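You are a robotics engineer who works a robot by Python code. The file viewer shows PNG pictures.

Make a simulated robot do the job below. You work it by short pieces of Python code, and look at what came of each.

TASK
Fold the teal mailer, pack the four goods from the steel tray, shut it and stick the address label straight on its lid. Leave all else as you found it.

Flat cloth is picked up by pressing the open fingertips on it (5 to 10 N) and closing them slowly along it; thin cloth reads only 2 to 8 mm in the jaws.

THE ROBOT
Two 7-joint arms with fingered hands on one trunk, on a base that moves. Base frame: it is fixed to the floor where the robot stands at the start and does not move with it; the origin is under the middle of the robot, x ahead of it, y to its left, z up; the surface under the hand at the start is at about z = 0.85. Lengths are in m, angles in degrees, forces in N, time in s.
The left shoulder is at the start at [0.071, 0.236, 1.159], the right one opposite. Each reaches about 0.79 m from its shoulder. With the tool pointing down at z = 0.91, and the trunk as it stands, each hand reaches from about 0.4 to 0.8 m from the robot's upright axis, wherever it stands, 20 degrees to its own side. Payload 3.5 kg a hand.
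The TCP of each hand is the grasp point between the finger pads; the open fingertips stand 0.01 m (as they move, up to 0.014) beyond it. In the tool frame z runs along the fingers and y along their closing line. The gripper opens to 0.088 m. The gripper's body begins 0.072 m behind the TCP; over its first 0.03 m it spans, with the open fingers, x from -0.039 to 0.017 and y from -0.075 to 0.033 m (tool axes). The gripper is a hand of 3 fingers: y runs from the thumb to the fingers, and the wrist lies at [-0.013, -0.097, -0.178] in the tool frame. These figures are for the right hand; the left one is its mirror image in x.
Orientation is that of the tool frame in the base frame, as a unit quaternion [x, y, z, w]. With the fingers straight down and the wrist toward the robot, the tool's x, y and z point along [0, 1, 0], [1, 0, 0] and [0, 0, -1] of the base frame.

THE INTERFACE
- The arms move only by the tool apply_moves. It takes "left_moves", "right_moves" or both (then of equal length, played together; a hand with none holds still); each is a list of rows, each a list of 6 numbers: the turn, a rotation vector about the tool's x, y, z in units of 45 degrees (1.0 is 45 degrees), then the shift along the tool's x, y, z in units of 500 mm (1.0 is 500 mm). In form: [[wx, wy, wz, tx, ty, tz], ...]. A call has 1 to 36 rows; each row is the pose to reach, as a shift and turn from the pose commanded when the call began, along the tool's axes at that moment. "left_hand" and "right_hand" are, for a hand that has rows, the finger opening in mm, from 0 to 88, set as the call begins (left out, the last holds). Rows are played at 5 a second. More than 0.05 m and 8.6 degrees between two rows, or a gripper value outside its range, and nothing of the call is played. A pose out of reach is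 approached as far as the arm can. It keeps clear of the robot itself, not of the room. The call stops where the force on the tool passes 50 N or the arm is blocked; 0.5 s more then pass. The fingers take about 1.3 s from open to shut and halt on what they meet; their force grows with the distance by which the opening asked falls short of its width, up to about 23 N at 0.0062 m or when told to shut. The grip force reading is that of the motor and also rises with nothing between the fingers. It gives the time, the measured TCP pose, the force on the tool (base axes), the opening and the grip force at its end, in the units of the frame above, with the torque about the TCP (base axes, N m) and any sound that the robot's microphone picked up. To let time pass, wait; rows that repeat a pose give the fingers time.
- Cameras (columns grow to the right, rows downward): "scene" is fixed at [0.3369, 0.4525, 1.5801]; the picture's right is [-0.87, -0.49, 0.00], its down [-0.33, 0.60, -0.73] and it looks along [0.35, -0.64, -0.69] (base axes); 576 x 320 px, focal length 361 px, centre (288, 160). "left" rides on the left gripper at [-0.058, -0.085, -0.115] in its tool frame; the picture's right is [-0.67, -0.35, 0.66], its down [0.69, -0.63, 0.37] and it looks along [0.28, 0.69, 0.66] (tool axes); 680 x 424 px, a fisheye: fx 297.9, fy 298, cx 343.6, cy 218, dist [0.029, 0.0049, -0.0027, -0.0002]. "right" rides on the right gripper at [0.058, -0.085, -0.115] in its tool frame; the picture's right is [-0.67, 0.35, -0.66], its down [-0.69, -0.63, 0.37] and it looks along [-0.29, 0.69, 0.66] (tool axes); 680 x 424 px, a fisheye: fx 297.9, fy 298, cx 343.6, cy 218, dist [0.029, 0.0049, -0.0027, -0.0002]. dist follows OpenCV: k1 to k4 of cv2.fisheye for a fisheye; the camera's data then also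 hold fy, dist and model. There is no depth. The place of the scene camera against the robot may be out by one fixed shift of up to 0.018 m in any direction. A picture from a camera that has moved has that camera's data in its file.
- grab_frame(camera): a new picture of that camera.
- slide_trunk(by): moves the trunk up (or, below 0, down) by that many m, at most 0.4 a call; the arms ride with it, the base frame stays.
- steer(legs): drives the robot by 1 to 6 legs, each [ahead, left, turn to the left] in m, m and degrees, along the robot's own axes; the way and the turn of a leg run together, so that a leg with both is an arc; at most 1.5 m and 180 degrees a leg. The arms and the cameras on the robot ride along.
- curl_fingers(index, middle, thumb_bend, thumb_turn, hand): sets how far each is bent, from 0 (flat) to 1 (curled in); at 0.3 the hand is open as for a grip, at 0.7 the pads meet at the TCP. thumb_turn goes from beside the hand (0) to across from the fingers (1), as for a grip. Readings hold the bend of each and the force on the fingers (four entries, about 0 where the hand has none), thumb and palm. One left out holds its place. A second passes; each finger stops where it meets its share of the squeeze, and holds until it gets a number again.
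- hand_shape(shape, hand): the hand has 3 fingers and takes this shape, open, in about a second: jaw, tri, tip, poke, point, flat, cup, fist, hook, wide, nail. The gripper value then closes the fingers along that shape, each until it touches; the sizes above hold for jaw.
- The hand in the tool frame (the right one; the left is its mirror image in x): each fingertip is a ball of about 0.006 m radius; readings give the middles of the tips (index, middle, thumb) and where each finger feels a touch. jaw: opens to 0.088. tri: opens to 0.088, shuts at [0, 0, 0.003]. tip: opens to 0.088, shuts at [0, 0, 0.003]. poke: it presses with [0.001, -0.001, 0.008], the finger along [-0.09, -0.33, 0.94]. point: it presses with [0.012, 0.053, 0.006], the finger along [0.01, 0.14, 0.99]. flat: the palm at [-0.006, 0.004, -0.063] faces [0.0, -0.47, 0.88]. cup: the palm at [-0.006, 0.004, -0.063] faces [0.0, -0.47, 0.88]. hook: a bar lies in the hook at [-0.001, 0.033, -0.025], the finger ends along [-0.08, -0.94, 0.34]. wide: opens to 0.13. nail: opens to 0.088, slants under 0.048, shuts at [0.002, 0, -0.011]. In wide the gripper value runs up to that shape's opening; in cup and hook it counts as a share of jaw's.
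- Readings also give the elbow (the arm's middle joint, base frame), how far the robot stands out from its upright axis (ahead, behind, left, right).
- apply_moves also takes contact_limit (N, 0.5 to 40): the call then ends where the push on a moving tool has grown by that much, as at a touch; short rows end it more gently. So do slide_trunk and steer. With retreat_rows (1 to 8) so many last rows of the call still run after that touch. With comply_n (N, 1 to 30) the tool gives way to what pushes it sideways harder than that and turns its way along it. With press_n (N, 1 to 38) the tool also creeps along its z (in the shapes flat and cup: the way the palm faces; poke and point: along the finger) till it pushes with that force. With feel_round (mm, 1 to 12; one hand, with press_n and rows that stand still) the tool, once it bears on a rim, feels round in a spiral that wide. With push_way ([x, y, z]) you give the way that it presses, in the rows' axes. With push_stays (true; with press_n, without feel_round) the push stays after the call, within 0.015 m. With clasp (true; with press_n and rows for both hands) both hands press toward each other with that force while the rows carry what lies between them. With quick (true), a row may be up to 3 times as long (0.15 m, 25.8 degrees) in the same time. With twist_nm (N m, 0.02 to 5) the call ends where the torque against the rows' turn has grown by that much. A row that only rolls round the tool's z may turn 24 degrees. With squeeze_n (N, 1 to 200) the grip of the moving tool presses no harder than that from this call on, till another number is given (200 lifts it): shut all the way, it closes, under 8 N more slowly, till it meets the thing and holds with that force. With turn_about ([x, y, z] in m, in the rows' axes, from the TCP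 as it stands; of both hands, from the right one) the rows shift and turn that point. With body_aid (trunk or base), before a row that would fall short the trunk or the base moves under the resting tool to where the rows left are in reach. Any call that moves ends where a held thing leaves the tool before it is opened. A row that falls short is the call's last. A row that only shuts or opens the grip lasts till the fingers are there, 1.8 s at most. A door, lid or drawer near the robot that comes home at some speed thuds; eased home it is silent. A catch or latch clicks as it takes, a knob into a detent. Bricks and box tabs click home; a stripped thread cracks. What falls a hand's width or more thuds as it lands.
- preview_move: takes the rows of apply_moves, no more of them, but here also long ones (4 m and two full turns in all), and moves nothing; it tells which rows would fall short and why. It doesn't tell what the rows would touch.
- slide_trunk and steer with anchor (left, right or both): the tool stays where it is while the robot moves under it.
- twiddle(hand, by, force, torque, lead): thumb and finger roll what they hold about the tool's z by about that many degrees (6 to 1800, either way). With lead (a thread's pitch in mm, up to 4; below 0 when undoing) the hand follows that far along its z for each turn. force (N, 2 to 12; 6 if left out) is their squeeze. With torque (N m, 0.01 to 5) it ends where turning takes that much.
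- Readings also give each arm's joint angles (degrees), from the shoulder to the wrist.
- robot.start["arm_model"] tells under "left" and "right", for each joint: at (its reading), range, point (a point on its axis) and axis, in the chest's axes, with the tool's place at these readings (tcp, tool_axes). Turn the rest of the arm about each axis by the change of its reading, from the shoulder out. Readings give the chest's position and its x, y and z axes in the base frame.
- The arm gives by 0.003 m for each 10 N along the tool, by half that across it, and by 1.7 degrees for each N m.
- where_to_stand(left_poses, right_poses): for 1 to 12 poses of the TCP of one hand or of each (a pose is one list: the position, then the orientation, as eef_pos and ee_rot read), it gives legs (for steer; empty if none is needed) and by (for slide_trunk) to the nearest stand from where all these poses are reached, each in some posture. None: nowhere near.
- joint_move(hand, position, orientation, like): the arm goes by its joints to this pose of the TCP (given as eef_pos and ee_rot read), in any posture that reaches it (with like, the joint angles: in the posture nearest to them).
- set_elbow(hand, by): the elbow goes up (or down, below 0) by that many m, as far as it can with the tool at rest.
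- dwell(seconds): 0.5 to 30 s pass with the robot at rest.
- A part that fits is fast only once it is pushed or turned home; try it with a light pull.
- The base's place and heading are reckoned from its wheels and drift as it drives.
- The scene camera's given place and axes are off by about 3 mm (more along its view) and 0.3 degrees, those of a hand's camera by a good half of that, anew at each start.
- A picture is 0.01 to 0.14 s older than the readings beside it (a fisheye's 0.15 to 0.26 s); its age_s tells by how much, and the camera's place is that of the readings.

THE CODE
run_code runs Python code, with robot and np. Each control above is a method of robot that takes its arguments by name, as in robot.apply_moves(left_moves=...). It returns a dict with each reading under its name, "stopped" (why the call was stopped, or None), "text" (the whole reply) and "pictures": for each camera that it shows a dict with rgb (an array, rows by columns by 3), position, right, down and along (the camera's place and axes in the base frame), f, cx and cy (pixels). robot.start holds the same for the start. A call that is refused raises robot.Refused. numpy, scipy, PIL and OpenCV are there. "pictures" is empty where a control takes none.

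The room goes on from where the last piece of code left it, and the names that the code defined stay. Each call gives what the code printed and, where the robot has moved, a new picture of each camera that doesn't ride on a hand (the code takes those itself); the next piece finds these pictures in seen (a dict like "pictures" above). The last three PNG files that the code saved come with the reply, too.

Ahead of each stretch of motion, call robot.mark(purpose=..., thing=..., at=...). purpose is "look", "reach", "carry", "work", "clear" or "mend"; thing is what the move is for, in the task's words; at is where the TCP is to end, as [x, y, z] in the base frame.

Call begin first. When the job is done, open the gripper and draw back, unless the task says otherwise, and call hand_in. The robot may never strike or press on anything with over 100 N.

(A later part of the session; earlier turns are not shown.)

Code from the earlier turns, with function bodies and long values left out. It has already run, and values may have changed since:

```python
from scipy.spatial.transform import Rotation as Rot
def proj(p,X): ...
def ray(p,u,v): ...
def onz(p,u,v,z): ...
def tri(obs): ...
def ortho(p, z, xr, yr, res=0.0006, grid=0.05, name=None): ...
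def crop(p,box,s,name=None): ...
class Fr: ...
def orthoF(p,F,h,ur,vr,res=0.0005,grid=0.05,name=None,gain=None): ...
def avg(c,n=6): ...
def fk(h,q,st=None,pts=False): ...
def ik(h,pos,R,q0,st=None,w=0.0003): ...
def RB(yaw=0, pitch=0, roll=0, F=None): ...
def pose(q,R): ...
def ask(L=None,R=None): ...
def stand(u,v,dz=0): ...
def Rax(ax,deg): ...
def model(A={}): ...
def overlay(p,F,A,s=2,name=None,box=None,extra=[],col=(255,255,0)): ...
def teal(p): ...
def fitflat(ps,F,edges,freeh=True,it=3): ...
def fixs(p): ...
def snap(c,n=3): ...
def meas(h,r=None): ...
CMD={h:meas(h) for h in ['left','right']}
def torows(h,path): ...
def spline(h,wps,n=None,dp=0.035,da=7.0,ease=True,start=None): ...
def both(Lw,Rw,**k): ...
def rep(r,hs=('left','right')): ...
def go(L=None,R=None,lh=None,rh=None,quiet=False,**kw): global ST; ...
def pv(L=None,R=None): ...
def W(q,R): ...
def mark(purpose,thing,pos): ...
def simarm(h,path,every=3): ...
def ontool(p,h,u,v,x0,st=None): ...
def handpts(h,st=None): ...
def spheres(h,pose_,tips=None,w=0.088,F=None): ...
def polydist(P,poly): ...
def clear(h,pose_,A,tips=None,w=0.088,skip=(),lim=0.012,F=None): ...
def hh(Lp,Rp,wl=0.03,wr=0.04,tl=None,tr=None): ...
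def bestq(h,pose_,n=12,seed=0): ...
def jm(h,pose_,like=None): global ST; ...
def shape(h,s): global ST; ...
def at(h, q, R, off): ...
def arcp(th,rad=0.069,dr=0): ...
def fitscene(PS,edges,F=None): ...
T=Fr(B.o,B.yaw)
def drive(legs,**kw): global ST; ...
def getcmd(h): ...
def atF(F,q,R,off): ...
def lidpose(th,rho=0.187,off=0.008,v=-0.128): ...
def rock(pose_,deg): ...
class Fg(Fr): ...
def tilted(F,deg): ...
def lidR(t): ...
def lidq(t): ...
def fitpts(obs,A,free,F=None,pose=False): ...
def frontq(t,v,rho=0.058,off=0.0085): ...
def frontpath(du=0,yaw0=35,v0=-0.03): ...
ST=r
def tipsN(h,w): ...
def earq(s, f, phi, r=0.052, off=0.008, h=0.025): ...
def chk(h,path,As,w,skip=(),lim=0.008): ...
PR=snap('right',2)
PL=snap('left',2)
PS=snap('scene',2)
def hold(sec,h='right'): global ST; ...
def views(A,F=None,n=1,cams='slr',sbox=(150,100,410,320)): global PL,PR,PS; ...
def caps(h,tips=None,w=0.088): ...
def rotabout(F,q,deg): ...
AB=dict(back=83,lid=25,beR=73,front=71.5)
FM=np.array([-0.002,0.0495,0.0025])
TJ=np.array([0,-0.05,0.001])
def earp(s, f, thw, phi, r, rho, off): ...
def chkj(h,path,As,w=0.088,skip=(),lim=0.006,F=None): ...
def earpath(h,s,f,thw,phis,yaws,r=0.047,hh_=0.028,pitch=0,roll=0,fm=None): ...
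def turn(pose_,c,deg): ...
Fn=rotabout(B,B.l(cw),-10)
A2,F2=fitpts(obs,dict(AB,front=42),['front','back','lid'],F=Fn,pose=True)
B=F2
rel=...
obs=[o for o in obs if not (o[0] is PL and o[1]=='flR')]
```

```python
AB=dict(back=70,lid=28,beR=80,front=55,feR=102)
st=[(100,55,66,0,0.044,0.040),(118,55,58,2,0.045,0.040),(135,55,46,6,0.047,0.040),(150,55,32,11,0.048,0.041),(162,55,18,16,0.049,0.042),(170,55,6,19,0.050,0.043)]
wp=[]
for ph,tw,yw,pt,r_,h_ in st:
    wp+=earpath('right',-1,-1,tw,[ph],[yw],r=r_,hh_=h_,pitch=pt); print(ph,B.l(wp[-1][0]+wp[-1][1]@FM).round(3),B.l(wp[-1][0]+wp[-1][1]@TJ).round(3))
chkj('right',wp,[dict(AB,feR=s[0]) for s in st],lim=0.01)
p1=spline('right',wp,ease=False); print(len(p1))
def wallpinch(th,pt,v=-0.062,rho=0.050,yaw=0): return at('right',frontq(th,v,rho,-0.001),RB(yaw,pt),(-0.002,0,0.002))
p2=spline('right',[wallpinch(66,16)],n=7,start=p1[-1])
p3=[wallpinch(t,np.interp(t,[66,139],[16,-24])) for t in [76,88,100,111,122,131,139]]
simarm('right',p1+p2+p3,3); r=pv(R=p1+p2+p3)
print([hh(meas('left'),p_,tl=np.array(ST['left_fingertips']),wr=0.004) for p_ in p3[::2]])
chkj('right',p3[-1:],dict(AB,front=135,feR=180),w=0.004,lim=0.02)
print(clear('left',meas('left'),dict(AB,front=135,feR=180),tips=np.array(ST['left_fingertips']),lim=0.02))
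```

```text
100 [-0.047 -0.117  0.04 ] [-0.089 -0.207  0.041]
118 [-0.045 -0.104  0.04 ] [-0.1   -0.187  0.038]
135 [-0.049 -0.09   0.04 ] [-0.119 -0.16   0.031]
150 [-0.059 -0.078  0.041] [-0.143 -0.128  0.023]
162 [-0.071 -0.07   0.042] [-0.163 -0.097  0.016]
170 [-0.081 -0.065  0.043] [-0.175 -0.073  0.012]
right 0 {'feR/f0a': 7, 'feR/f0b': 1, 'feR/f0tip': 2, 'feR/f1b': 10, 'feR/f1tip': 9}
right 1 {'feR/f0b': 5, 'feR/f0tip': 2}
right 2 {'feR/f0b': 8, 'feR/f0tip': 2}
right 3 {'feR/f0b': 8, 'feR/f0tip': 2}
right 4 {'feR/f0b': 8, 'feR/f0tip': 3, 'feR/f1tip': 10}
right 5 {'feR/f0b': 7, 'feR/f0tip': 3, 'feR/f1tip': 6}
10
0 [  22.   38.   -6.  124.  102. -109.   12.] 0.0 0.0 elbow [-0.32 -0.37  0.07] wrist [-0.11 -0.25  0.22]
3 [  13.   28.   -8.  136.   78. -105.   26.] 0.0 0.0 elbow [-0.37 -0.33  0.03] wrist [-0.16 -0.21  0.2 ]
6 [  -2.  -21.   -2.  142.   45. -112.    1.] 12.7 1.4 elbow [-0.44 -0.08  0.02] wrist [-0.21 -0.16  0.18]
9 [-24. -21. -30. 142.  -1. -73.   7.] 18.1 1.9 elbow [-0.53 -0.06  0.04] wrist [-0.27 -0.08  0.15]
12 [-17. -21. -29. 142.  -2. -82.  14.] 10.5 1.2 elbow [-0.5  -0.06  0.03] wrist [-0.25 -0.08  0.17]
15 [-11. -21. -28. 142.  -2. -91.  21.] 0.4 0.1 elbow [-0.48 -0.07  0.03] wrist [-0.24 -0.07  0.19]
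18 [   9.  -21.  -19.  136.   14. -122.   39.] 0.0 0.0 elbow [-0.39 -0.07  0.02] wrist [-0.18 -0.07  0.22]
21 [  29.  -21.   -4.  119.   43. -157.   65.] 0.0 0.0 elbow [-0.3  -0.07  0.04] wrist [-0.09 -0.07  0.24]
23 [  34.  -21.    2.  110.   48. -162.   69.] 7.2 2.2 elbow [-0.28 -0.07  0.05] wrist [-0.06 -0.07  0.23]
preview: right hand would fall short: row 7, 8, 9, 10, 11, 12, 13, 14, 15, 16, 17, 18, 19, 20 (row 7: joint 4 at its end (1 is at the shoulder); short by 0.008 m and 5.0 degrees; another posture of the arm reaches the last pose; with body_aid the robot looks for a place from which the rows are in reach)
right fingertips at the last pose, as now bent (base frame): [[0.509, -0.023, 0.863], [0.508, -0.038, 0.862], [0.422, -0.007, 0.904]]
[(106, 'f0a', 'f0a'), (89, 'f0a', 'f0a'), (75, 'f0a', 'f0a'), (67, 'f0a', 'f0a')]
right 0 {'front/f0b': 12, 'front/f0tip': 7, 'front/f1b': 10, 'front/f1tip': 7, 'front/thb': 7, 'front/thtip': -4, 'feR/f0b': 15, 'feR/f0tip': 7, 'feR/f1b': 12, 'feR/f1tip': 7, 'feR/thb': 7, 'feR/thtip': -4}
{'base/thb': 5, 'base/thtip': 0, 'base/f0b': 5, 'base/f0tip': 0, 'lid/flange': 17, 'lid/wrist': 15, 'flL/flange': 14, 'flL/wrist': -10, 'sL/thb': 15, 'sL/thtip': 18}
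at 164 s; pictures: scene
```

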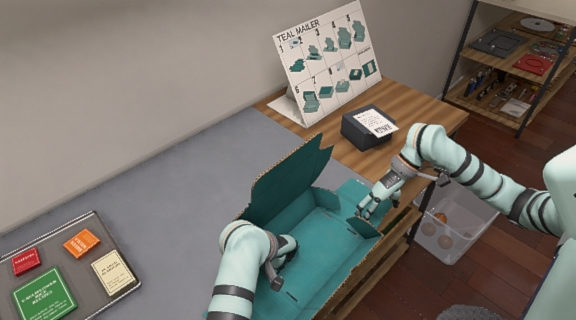

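```python
st=[(100,55,66,0,0.044,0.040),(118,55,57,-1,0.045,0.040),(135,55,43,-3,0.047,0.040),(148,55,27,-5,0.048,0.041)]
wp=[]
for ph,tw,yw,pt,r_,h_ in st:
    wp+=earpath('right',-1,-1,tw,[ph],[yw],r=r_,hh_=h_,pitch=pt); print(ph,B.l(wp[-1][0]+wp[-1][1]@FM).round(3),B.l(wp[-1][0]+wp[-1][1]@TJ).round(3))
p1=spline('right',wp,ease=False); print(len(p1))
chkj('right',p1,[dict(AB,feR=s) for s in np.linspace(102,148,len(p1))],lim=0.012,skip=('feR',))
p2=spline('right',[(B.w((-0.094,-0.076,0.049)),RB(12,-3)),wallpinch(78,-2,yaw=4)],n=7,start=p1[-1],ease=False)
for i,p_ in enumerate(p2):
    w_=max(0,0.088*(1-(i+2)*0.2/1.3))/2+0.006
    print(i,'fing',B.l(p_[0]+p_[1]@[0,w_,0.003]).round(3),'thumb',B.l(p_[0]+p_[1]@[0,-w_,0.002]).round(3))
p3=[wallpinch(t,np.interp(t,[78,139],[-2,-20]),yaw=4) for t in [88,100,111,122,131,139]]
simarm('right',p1+p2+p3,3); r=pv(R=p1+p2+p3)
```

```text
100 [-0.047 -0.117  0.04 ] [-0.089 -0.207  0.041]
118 [-0.045 -0.104  0.04 ] [-0.101 -0.186  0.043]
135 [-0.049 -0.09   0.04 ] [-0.123 -0.156  0.047]
148 [-0.057 -0.079  0.041] [-0.146 -0.122  0.051]
7
0 fing [-0.068 -0.081  0.042] thumb [-0.135 -0.11   0.049]
1 fing [-0.072 -0.08   0.043] thumb [-0.128 -0.101  0.048]
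2 fing [-0.076 -0.078  0.044] thumb [-0.12  -0.092  0.048]
3 fing [-0.08  -0.075  0.045] thumb [-0.111 -0.083  0.048]
4 fing [-0.084 -0.072  0.046] thumb [-0.102 -0.075  0.048]
5 fing [-0.083 -0.066  0.046] thumb [-0.095 -0.068  0.048]
6 fing [-0.078 -0.06   0.047] thumb [-0.09  -0.06   0.048]
0 [  23.   39.   -7.  124.  102. -110.   13.] 0.0 0.0 elbow [-0.32 -0.37  0.08] wrist [-0.1  -0.25  0.22]
3 [  23.   37.  -14.  133.   88. -113.   39.] 0.0 0.0 elbow [-0.32 -0.36  0.07] wrist [-0.14 -0.2   0.23]
6 [  27.   35.  -24.  139.   81. -126.   72.] 0.0 0.0 elbow [-0.3  -0.34  0.07] wrist [-0.17 -0.15  0.23]
9 [  29.   32.  -29.  140.   76. -133.   87.] 0.0 0.0 elbow [-0.29 -0.33  0.06] wrist [-0.18 -0.12  0.23]
12 [  32.   26.  -34.  138.   74. -144.  103.] 0.0 0.0 elbow [-0.27 -0.3   0.06] wrist [-0.18 -0.09  0.23]
15 [  38.   24.  -32.  129.   85. -151.  111.] 0.0 0.0 elbow [-0.24 -0.28  0.07] wrist [-0.13 -0.08  0.24]
18 [  43.   23.  -30.  117.   93. -151.  109.] 0.0 0.0 elbow [-0.22 -0.27  0.08] wrist [-0.08 -0.08  0.24]
19 [  44.   23.  -30.  113.   94. -151.  108.] 0.0 0.0 elbow [-0.22 -0.27  0.09] wrist [-0.06 -0.07  0.23]
preview: every row is in reach
right fingertips at the last pose, as now bent (base frame): [[0.51, -0.02, 0.866], [0.51, -0.035, 0.865], [0.42, -0.01, 0.901]]
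at 164 s; pictures: scene
```

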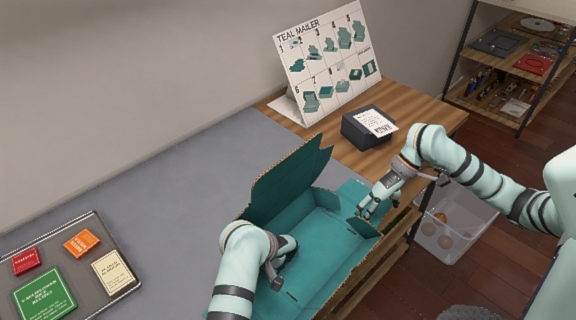

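```python
mark('mend','mailer front wall',p2[-1][0])
r=go(R=p1,quiet=True); print(r['stopped'])
r=go(R=p2,rh=0,squeeze_n=11)
views(dict(AB,front=78,feR=180),cams='rl')
```

```text
None
R tcp [-0.0825 -0.0613  0.0519] err [ 1.  -1.3  1.8] F [ 0.  -0.6 -0.4] w 0.0427 g 0.0 ff [0.1, 0.3, 0.1, 0.0, 0.4, 0.0] 
   tips [[-0.0488, -0.0548, 0.0482], [-0.0601, -0.069, 0.0485], [-0.1094, -0.0639, 0.0503]] q [36, 28, -37, 137, 75, -146, 111] elb [-0.25 -0.3   0.07]
t 167.4 | left_touch: [[-0.0057, 0.014, -0.0061], -, [-0.002, -0.011, -0.0076]] | right_touch: [-, -, [0.0004, -0.0238, -0.0087]] | right joints allow a turn about the tool's z of: [0.0, -330.0]
at 168 s; pictures: scene, b.png, c.png
```

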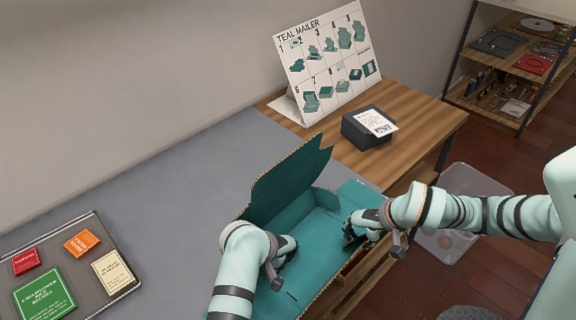

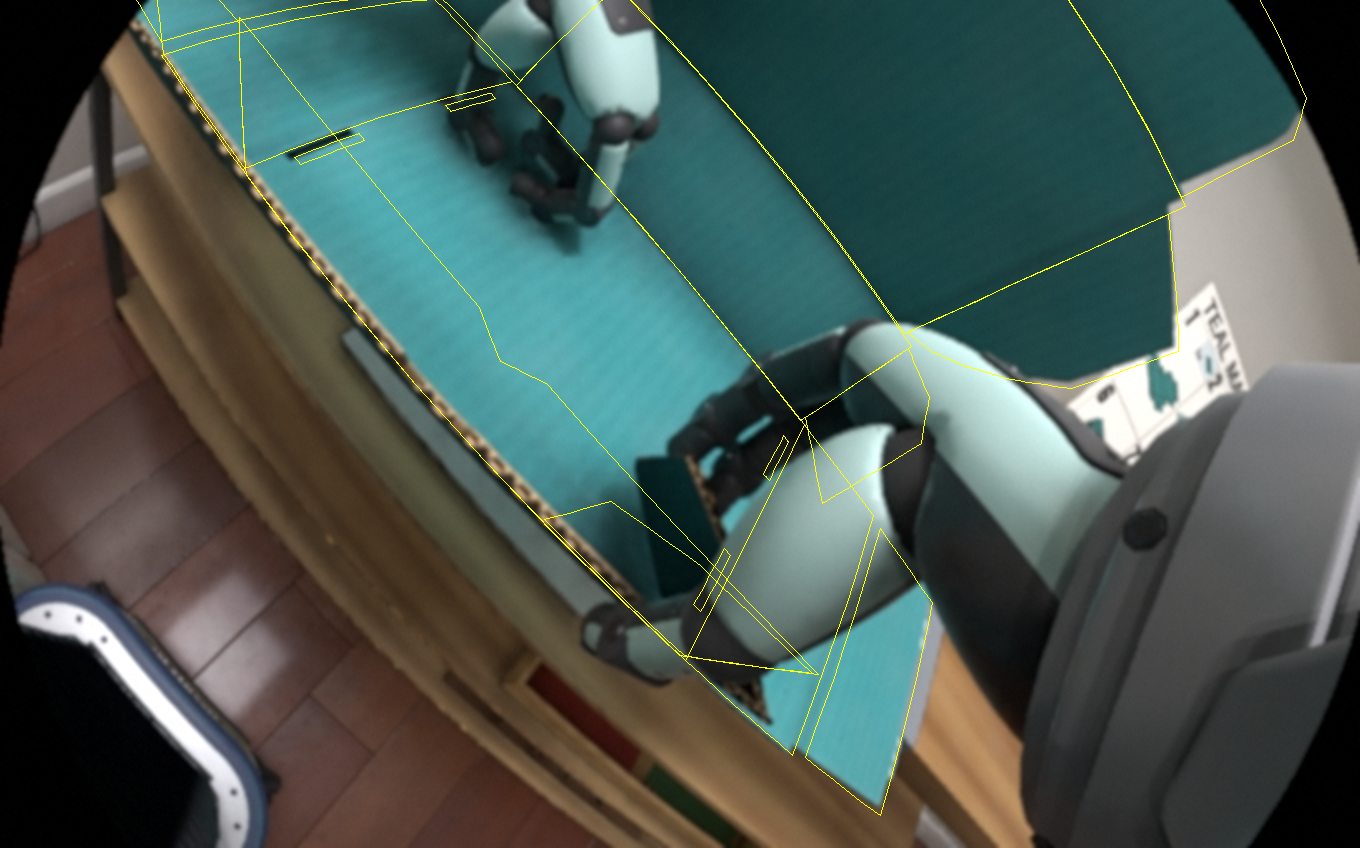

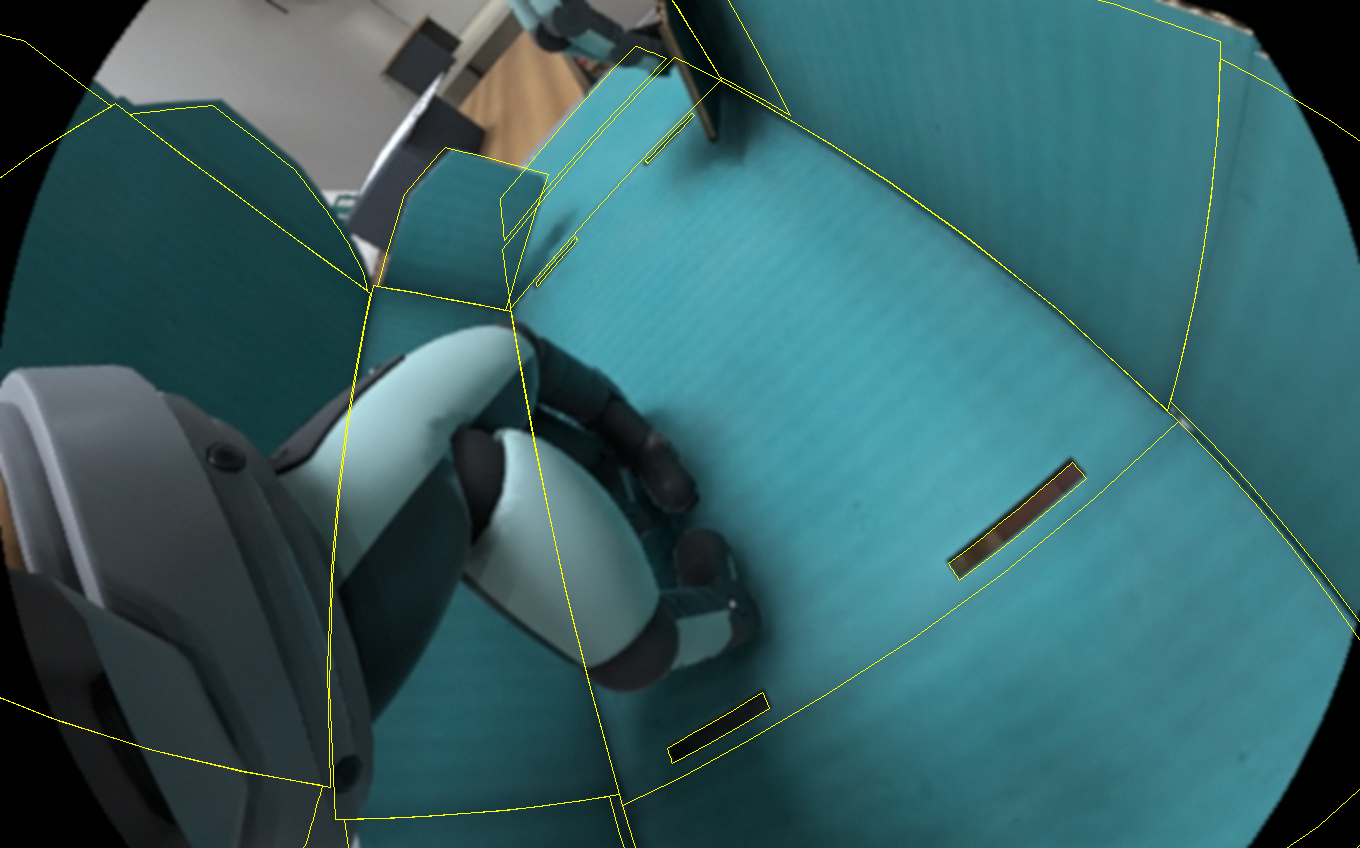

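```python
r=go(R=[CMD['right']],rh=0,squeeze_n=14)
views(dict(AB,front=78,feR=180),cams='rl')
```

```text
R tcp [-0.0826 -0.0614  0.052 ] err [ 0.8 -1.4  1.9] F [-1.5 -0.7  0.8] w 0.0199 g 6.8 ff [0.1, 0.7, 0.0, 0.1, 1.5, 0.0] 
   tips [[-0.0648, -0.0548, 0.0491], [-0.0722, -0.0696, 0.0483], [-0.0941, -0.0624, 0.0513]] q [36, 28, -37, 137, 75, -146, 111] elb [-0.25 -0.3   0.07]
t 168.9 | left_touch: [[-0.0052, 0.0141, -0.0068], -, [-0.0011, -0.0111, -0.0071]] | right_touch: [-, [-0.0078, 0.0067, 0.0056], [-0.0003, -0.0066, -0.0014]] | right joints allow a turn about the tool's z of: [0.0, -330.0]
at 170 s; pictures: scene, b.png, c.png
```

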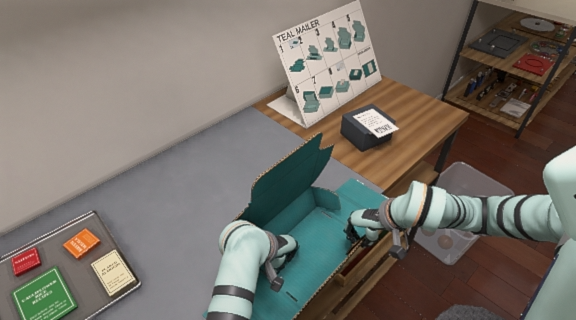

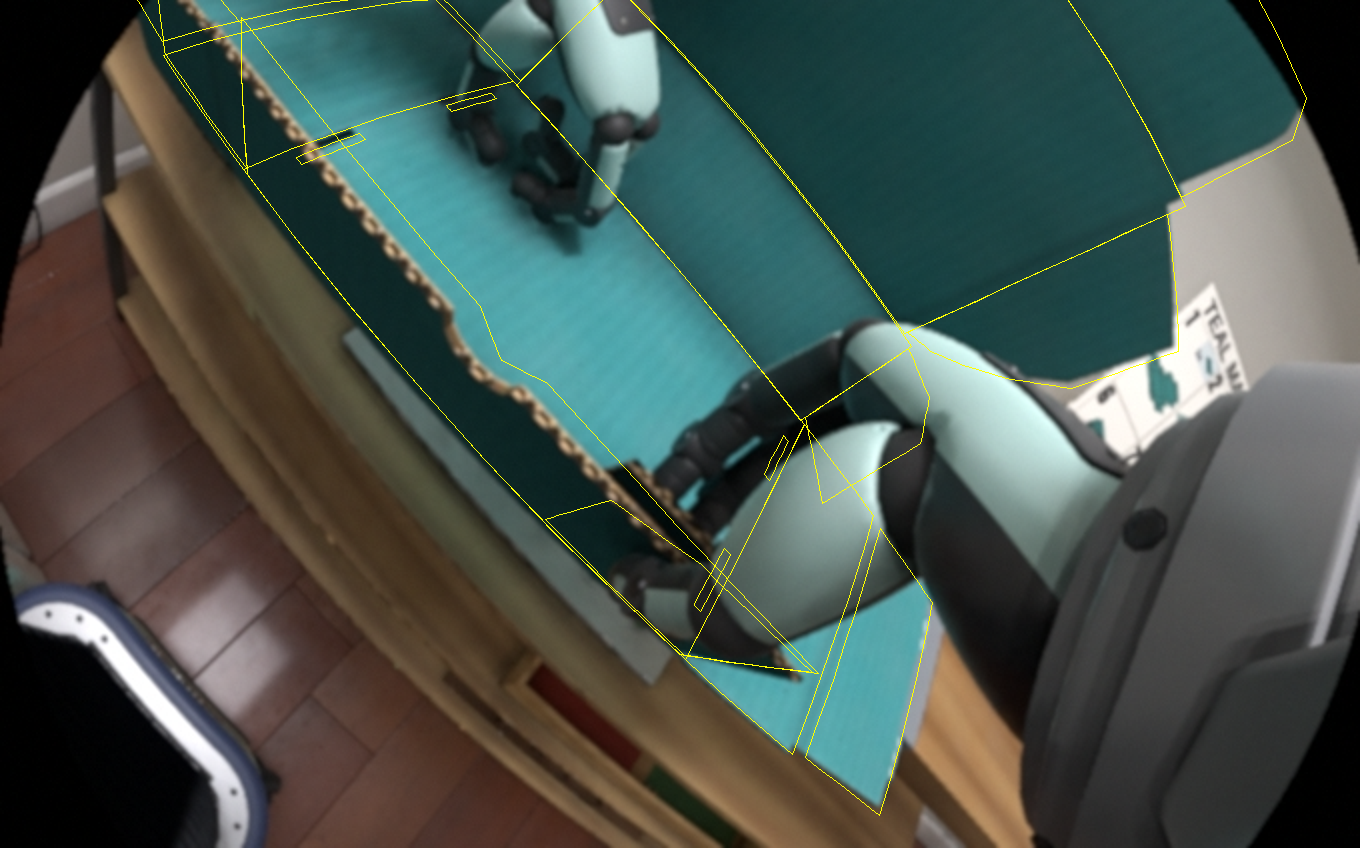

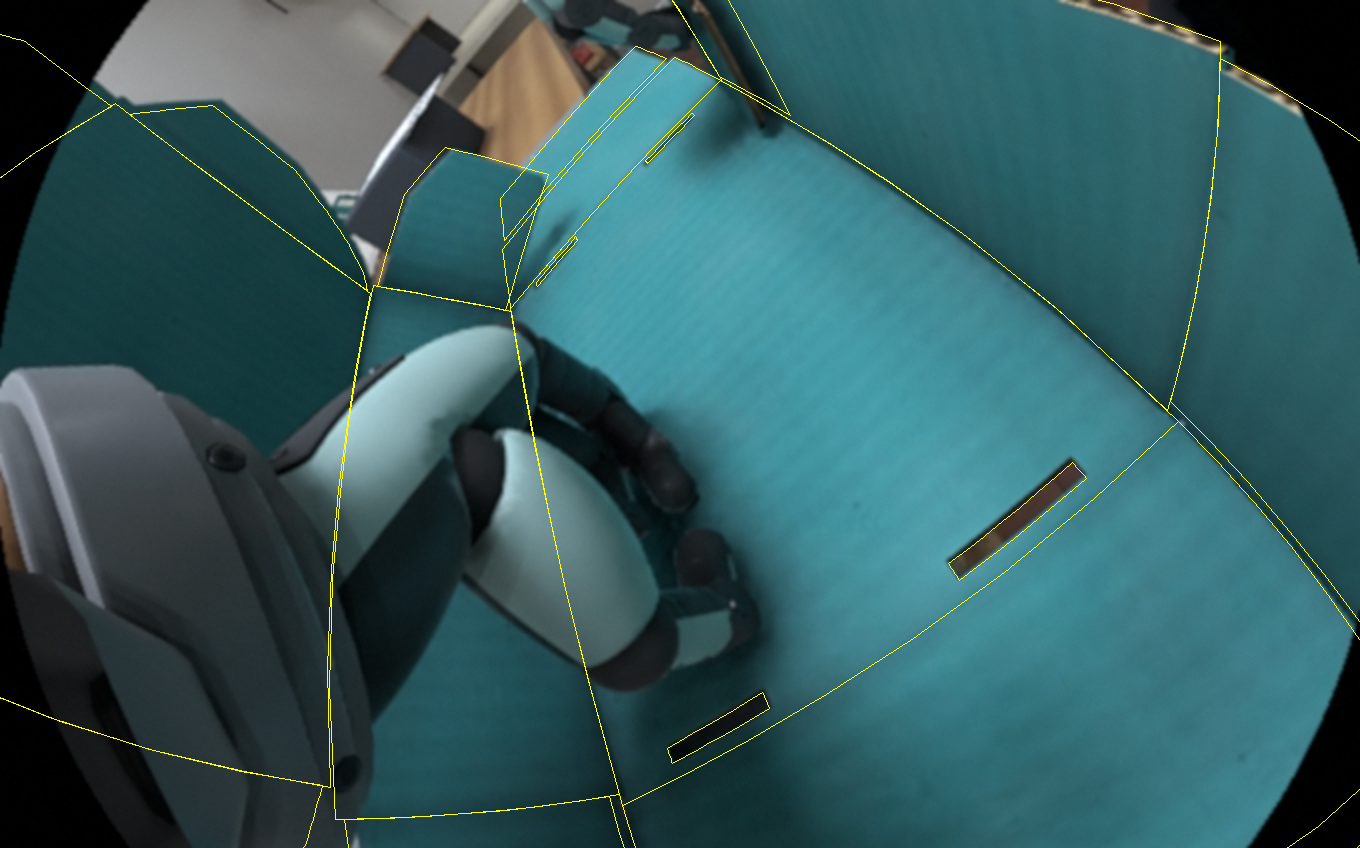

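```python
pa=[wallpinch(t,np.interp(t,[78,139],[-2,-20]),yaw=4,rho=0.0485) for t in [80,82,84,86,88]]
r=go(R=pa,rh=0,squeeze_n=200)
print(r['text'][-400:])
```

```text
R tcp [-0.0749 -0.064   0.0514] err [-0.3 -4.   1.9] F [ 0.  -4.8  6.4] w 0.0105 g 23.0 ff [9.7, 15.5, 0.0, 0.1, 21.1, 0.0] 
   tips [[-0.0652, -0.0586, 0.0502], [-0.0661, -0.0685, 0.0475], [-0.0832, -0.0627, 0.0509]] q [40, 30, -38, 134, 81, -146, 114] elb [-0.24 -0.31  0.08]
t 171.0 | left_touch: [[-0.0053, 0.0131, -0.007], -, [-0.0003, -0.0111, -0.0072]] | right_touch: [[0.0053, 0.0074, 0.0015], [-0.0024, 0.0066, 0.0066], [0.0032, -0.0048, 0.001]] | right joints allow a turn about the tool's z of: [0.0, -170.0]
 81.1, -145.5, 114.0]
right_elbow: [0.2133, -0.2123, 0.9335]
right joints allow a turn about the tool's z of: [0.0, -170.0]
trunk travel left (down, up): [-0.23, 0.224]
robot x, y, heading: [0.0794, 0.189, -16.2]
stands out: [0.54, 0.251, 0.418, 0.421]
chest position: [0.0875, 0.1861, 1.1541]
chest axes: [[0.9518, -0.276, -0.1338], [0.2787, 0.9604, 0.001], [0.1282, -0.0383, 0.991]]
stops so far: 1
at 171 s; pictures: scene
```

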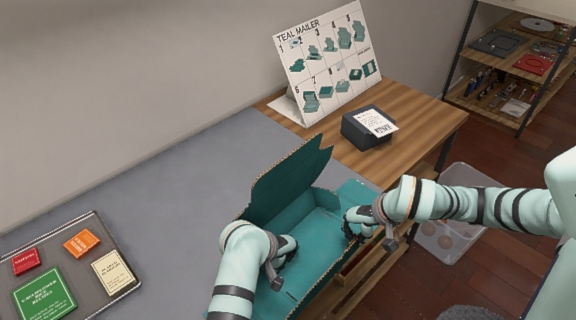

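```python
p3=[wallpinch(t,np.interp(t,[78,139],[-2,-20]),yaw=4,rho=0.0512,v=-0.064) for t in [96,106,116,125,132,138]]
r=go(R=p3,contact_limit=12)
print(r['stopped'],r['left_finger forces'],np.array(r['left_force'])@B.R)
views(dict(AB,front=135,feR=178),cams='rl')
```

```text
R tcp [-0.0543 -0.0632  0.0498] err [0. 0. 0.] F [-0.3 -1.6  3.4] w 0.0085 g 23.0 ff [8.7, 9.6, 0.0, 0.1, 19.5, 0.1] 
   tips [[-0.0461, -0.0568, 0.046], [-0.0477, -0.0748, 0.0477], [-0.062, -0.0628, 0.0503]] q [47, 33, -38, 125, 92, -141, 114] elb [-0.21 -0.32  0.11]
t 173.0 | left_touch: [[-0.0056, 0.0127, -0.0085], -, [-0.0012, -0.0108, -0.0072]] | right_touch: [[0.0059, 0.0059, 0.0021], [-0.0106, 0.0032, 0.0029], [0.001, -0.0045, 0.0006]] | right joints allow a turn about the tool's z of: [40.0, -140.0] | stopped in row 4 (right hand): the force on the tool changed by as much as was asked; the commanded pose now lies on the row's line, as far along as the tool got
stopped in row 4 (right hand): the force on the tool changed by as much as was asked; the commanded pose now lies on the row's line, as far along as the tool got [10.7, 0.0, 0.0, 0.0, 5.5, 0.1] [ 2.39941665 -0.15099575 16.3       ]
at 173 s; pictures: scene, b.png, c.png
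```

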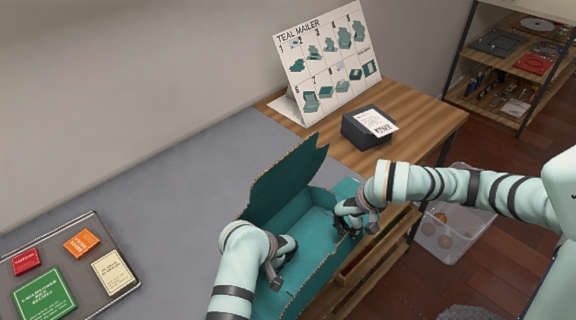

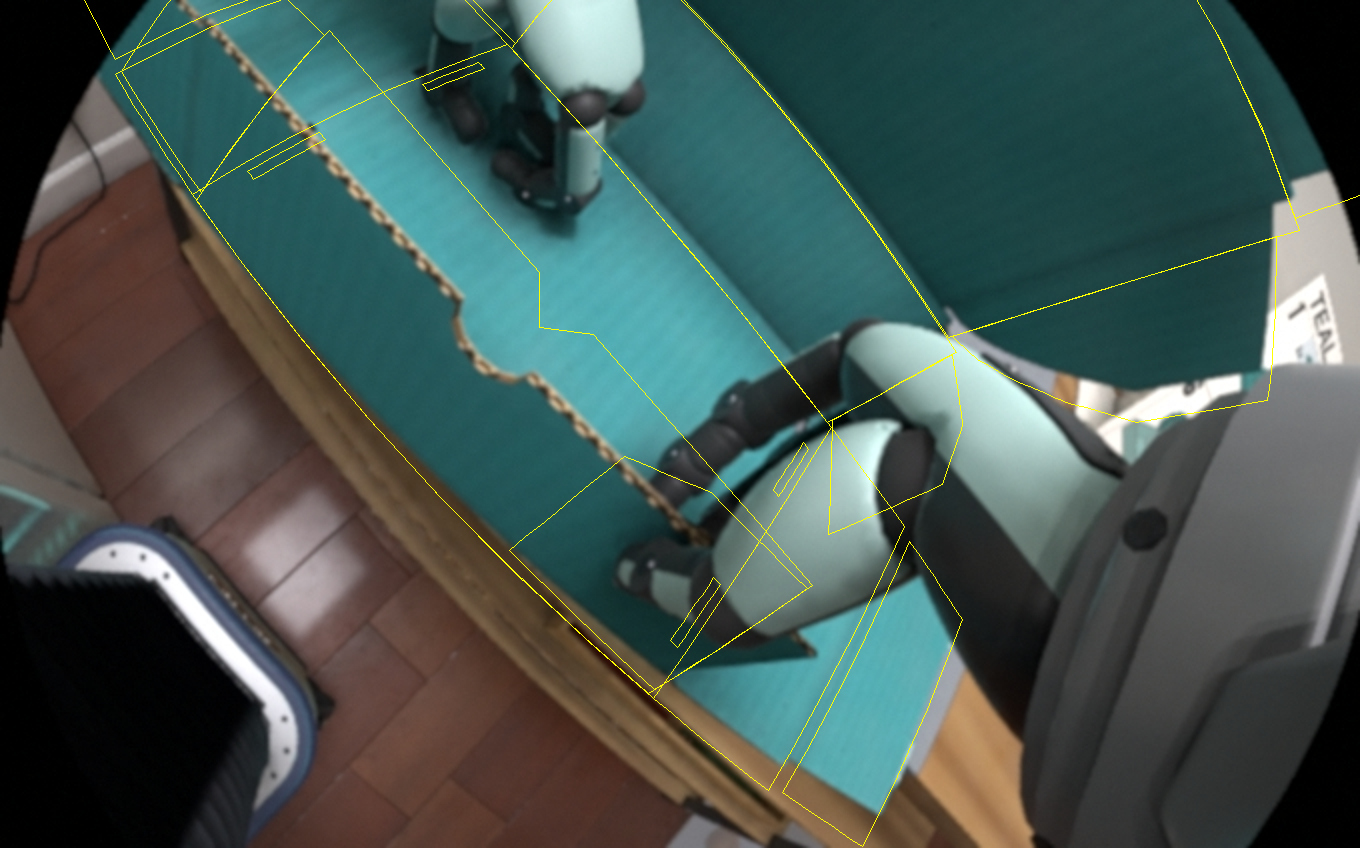

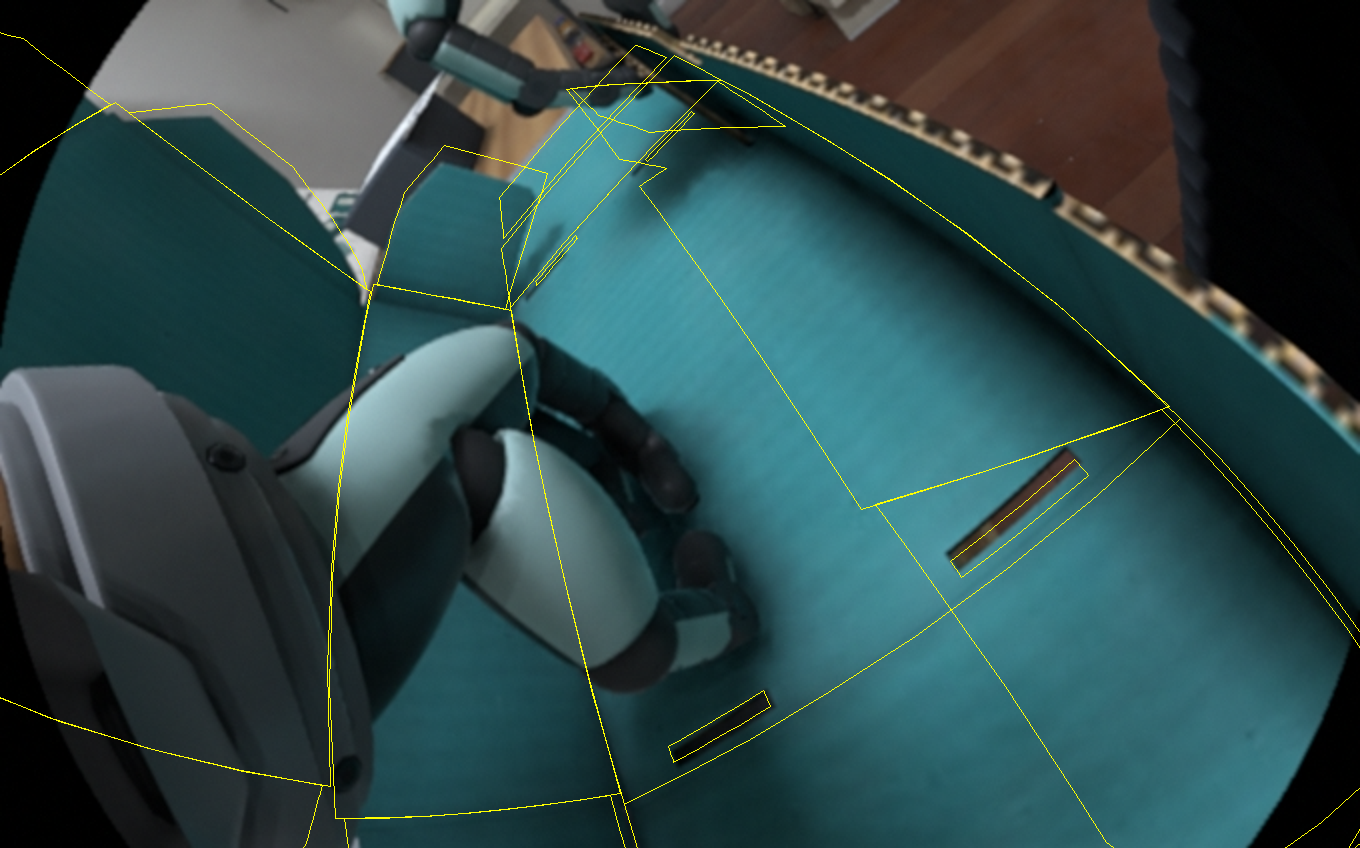

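```python
obs=[(PL,'slotL0',0,1068/2,447/2),(PL,'slotL0',2,958/2,571/2),(PL,'slotL0',3,946/2,555/2),(PL,'slotL1',0,765/2,691/2),(PL,'slotR0',2,633/2,173/2),(PL,'slotR1',2,525/2,299/2),
(PR,'front',4,461/2,298/2),(PR,'front',2,528/2,377/2),(PR,'front',1,816/2,656/2),(PR,'front',0,694/2,668/2),(PL,'front',4,1055/2,193/2),(PL,'feR',1,750/2,143/2),(PL,'front',1,580/2,15/2)]
obs=[o for o in obs if not (o[0] is PL and o[1]=='front' and o[2]==4)]
A2,F2=fitpts(obs,dict(AB,front=105,feR=172),['front','feR'],pose=True)
print(T.l(F2.o),F2.yaw-T.yaw)
print(model(A2)['feR'].round(4))
crop(PL,(270,0,430,100),8,'a.png')
```

```text
{'front': np.float64(100.5), 'feR': np.float64(172.3), 'du': np.float64(4.7), 'dv': np.float64(1.1), 'dyaw': np.float64(2.5)} res mm [ 0.  1.  1.  1.  1.  1.  1.  2.  1.  1.  0.  0.  3.  3.  4.  2.  2.  1.
 10.  3.  2.  2.  2.  1.]
[-0.17812381 -0.00971557  0.        ] 5.469194256286833
[[-0.0735 -0.1125  0.0029]
 [-0.0642 -0.0436  0.0012]
 [-0.0553 -0.0436  0.0494]
 [-0.0564 -0.0679  0.0618]
 [-0.0618 -0.1125  0.0659]]
at 173 s; pictures: a.png
```

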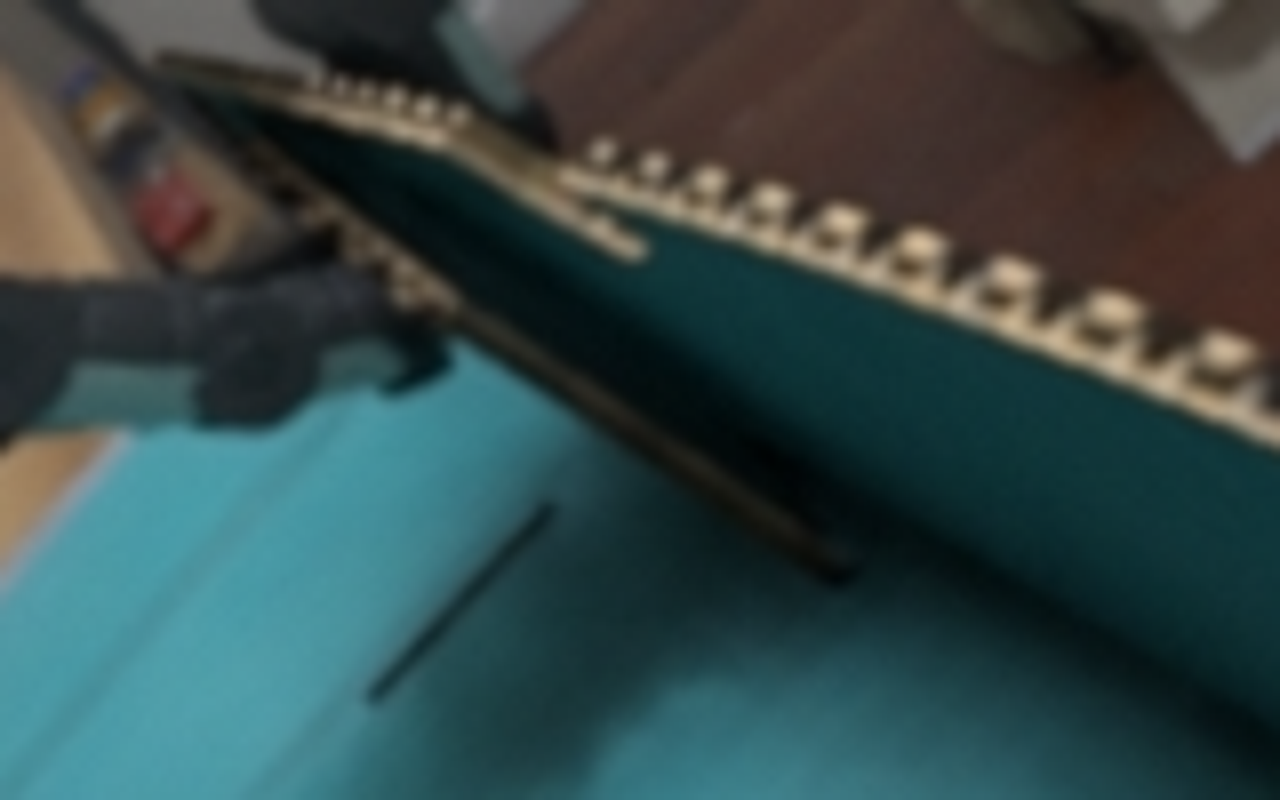

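```python
B=F2
getcmd('left'); getcmd('right')
pr,Rr=meas('right'); print('right tcp',B.l(pr).round(4),Rot.from_matrix(RB(0,0).T@Rr).as_rotvec(degrees=True).round(1))
hinge=B.w((-0.074,0,-0.001))
def about(pose_,c,axis,deg):
    Rm=Rot.from_rotvec(np.radians(deg)*np.array(axis)).as_matrix(); return (c+Rm@(pose_[0]-c),Rm@pose_[1])
r0=about(CMD['right'],hinge,B.R[:,1],-12.0)
print(B.l(r0[0]).round(4))
Bt=Fr(T.w((-0.112,-0.010,0)),T.yaw+13)
def moveF(pose_,F0,F1): return (F1.w(F0.l(pose_[0])),F1.R@F0.R.T@pose_[1])
def lerpF(F0,F1,s): return Fr(F0.o+(F1.o-F0.o)*s,F0.yaw+(F1.yaw-F0.yaw)*s)
l0=(CMD['left'][0]+[0,0,0.005],CMD['left'][1])
Lp=[(CMD['left'][0]+[0,0,0.002],CMD['left'][1]),l0]; Rp=[about(CMD['right'],hinge,B.R[:,1],-7.0),r0]
for s in np.linspace(0,1,8)[1:]:
    s=0.5*s+0.5*(3*s*s-2*s**3); Fs=lerpF(B,Bt,s); Lp.append(moveF(l0,B,Fs)); Rp.append(moveF(r0,B,Fs))
simarm('left',Lp,4); simarm('right',Rp,4); r=pv(L=Lp,R=Rp)
```

```text
left cmd-meas [-1.4 -0.1 -5.3]
right cmd-meas [-0.1  1.3 -1.7]
right tcp [-0.0617 -0.0616  0.0498] [13.2  0.3 -1.6]
[-0.0723 -0.0604  0.0496]
0 [ 52.  32. -42.  91.  97. -84.  -9.] 0.0 0.0 elbow [-0.14  0.38  0.13] wrist [0.03 0.16 0.17]
4 [ 54.  30. -42.  86.  96. -83.  -9.] 0.0 0.0 elbow [-0.13  0.38  0.14] wrist [0.05 0.16 0.17]
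8 [ 57.  28. -41.  78.  95. -81. -11.] 0.0 0.0 elbow [-0.12  0.36  0.14] wrist [0.08 0.16 0.17]
0 [  43.   33.  -39.  130.   80. -137.  110.] 0.0 0.0 elbow [-0.24 -0.31  0.1 ] wrist [-0.14 -0.08  0.24]
4 [  42.   35.  -38.  128.   69. -124.   96.] 0.0 0.0 elbow [-0.25 -0.32  0.1 ] wrist [-0.13 -0.09  0.23]
8 [  45.   35.  -35.  119.   67. -113.   81.] 0.0 0.0 elbow [-0.24 -0.32  0.11] wrist [-0.09 -0.1   0.23]
preview: every row is in reach
left fingertips at the last pose, as now bent (base frame): [[0.605, 0.067, 0.857], [0.616, 0.079, 0.887], [0.606, 0.089, 0.858]]
right fingertips at the last pose, as now bent (base frame): [[0.517, -0.037, 0.9], [0.513, -0.055, 0.9], [0.5, -0.041, 0.901]]
at 173 s; pictures: scene
```

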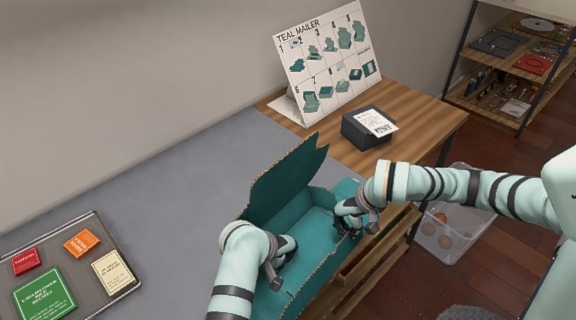

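```python
l0=(CMD['left'][0]+[0,0,0.004],CMD['left'][1]); r0=(r0[0]+[0,0,0.001],r0[1])
Lp=[(CMD['left'][0]+[0,0,0.0015],CMD['left'][1]),l0]; Rp=[about(CMD['right'],hinge,B.R[:,1],-7.0),r0]
for s in np.linspace(0,1,8)[1:]:
    s=0.5*s+0.5*(3*s*s-2*s**3); Fs=lerpF(B,Bt,s); Lp.append(moveF(l0,B,Fs)); Rp.append(moveF(r0,B,Fs))
mark('carry','mailer blank',Rp[-1][0])
Bold=B
r=go(L=Lp,R=Rp,quiet=True); B=Bt; rep(r)
views(dict(AB,front=88,feR=173))
```

```text
L tcp [ 0.0204  0.0661 -0.0052] err [-0.7  1.4  3.5] F [-1.1  1.7  7.9] w 0.0138 g 0.6 ff [5.0, 0.1, 0.0, 0.1, 3.3, 0.0] 
   tips [[0.0179, 0.0546, 0.0068], [0.0283, 0.0699, 0.0355], [0.0191, 0.0778, 0.0083]] q [57, 29, -41, 79, 95, -81, -9] elb [-0.14  0.39  0.14]
R tcp [-0.0722 -0.0612  0.0525] err [ 0.1 -0.8  1.9] F [-2.2  0.7  0.2] w 0.0089 g 22.9 ff [7.4, 11.1, 0.0, 0.1, 20.1, 0.1] 
   tips [[-0.0627, -0.0566, 0.0503], [-0.0654, -0.0712, 0.0493], [-0.0804, -0.0616, 0.0511]] q [45, 35, -35, 120, 68, -115, 83] elb [-0.34 -0.27  0.11]
t 175.2 | left_touch: [[-0.0054, 0.0139, -0.0062], -, [-0.0008, -0.0094, -0.0059]] | right_touch: [[0.0047, 0.0062, 0.0032], [-0.0087, 0.0033, 0.0034], [0.0002, -0.0046, 0.0007]] | left joints allow a turn about the tool's z of: [60.0, -140.0] | right joints allow a turn about the tool's z of: [30.0, -150.0]
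at 175 s; pictures: scene, a.png, b.png, c.png
```

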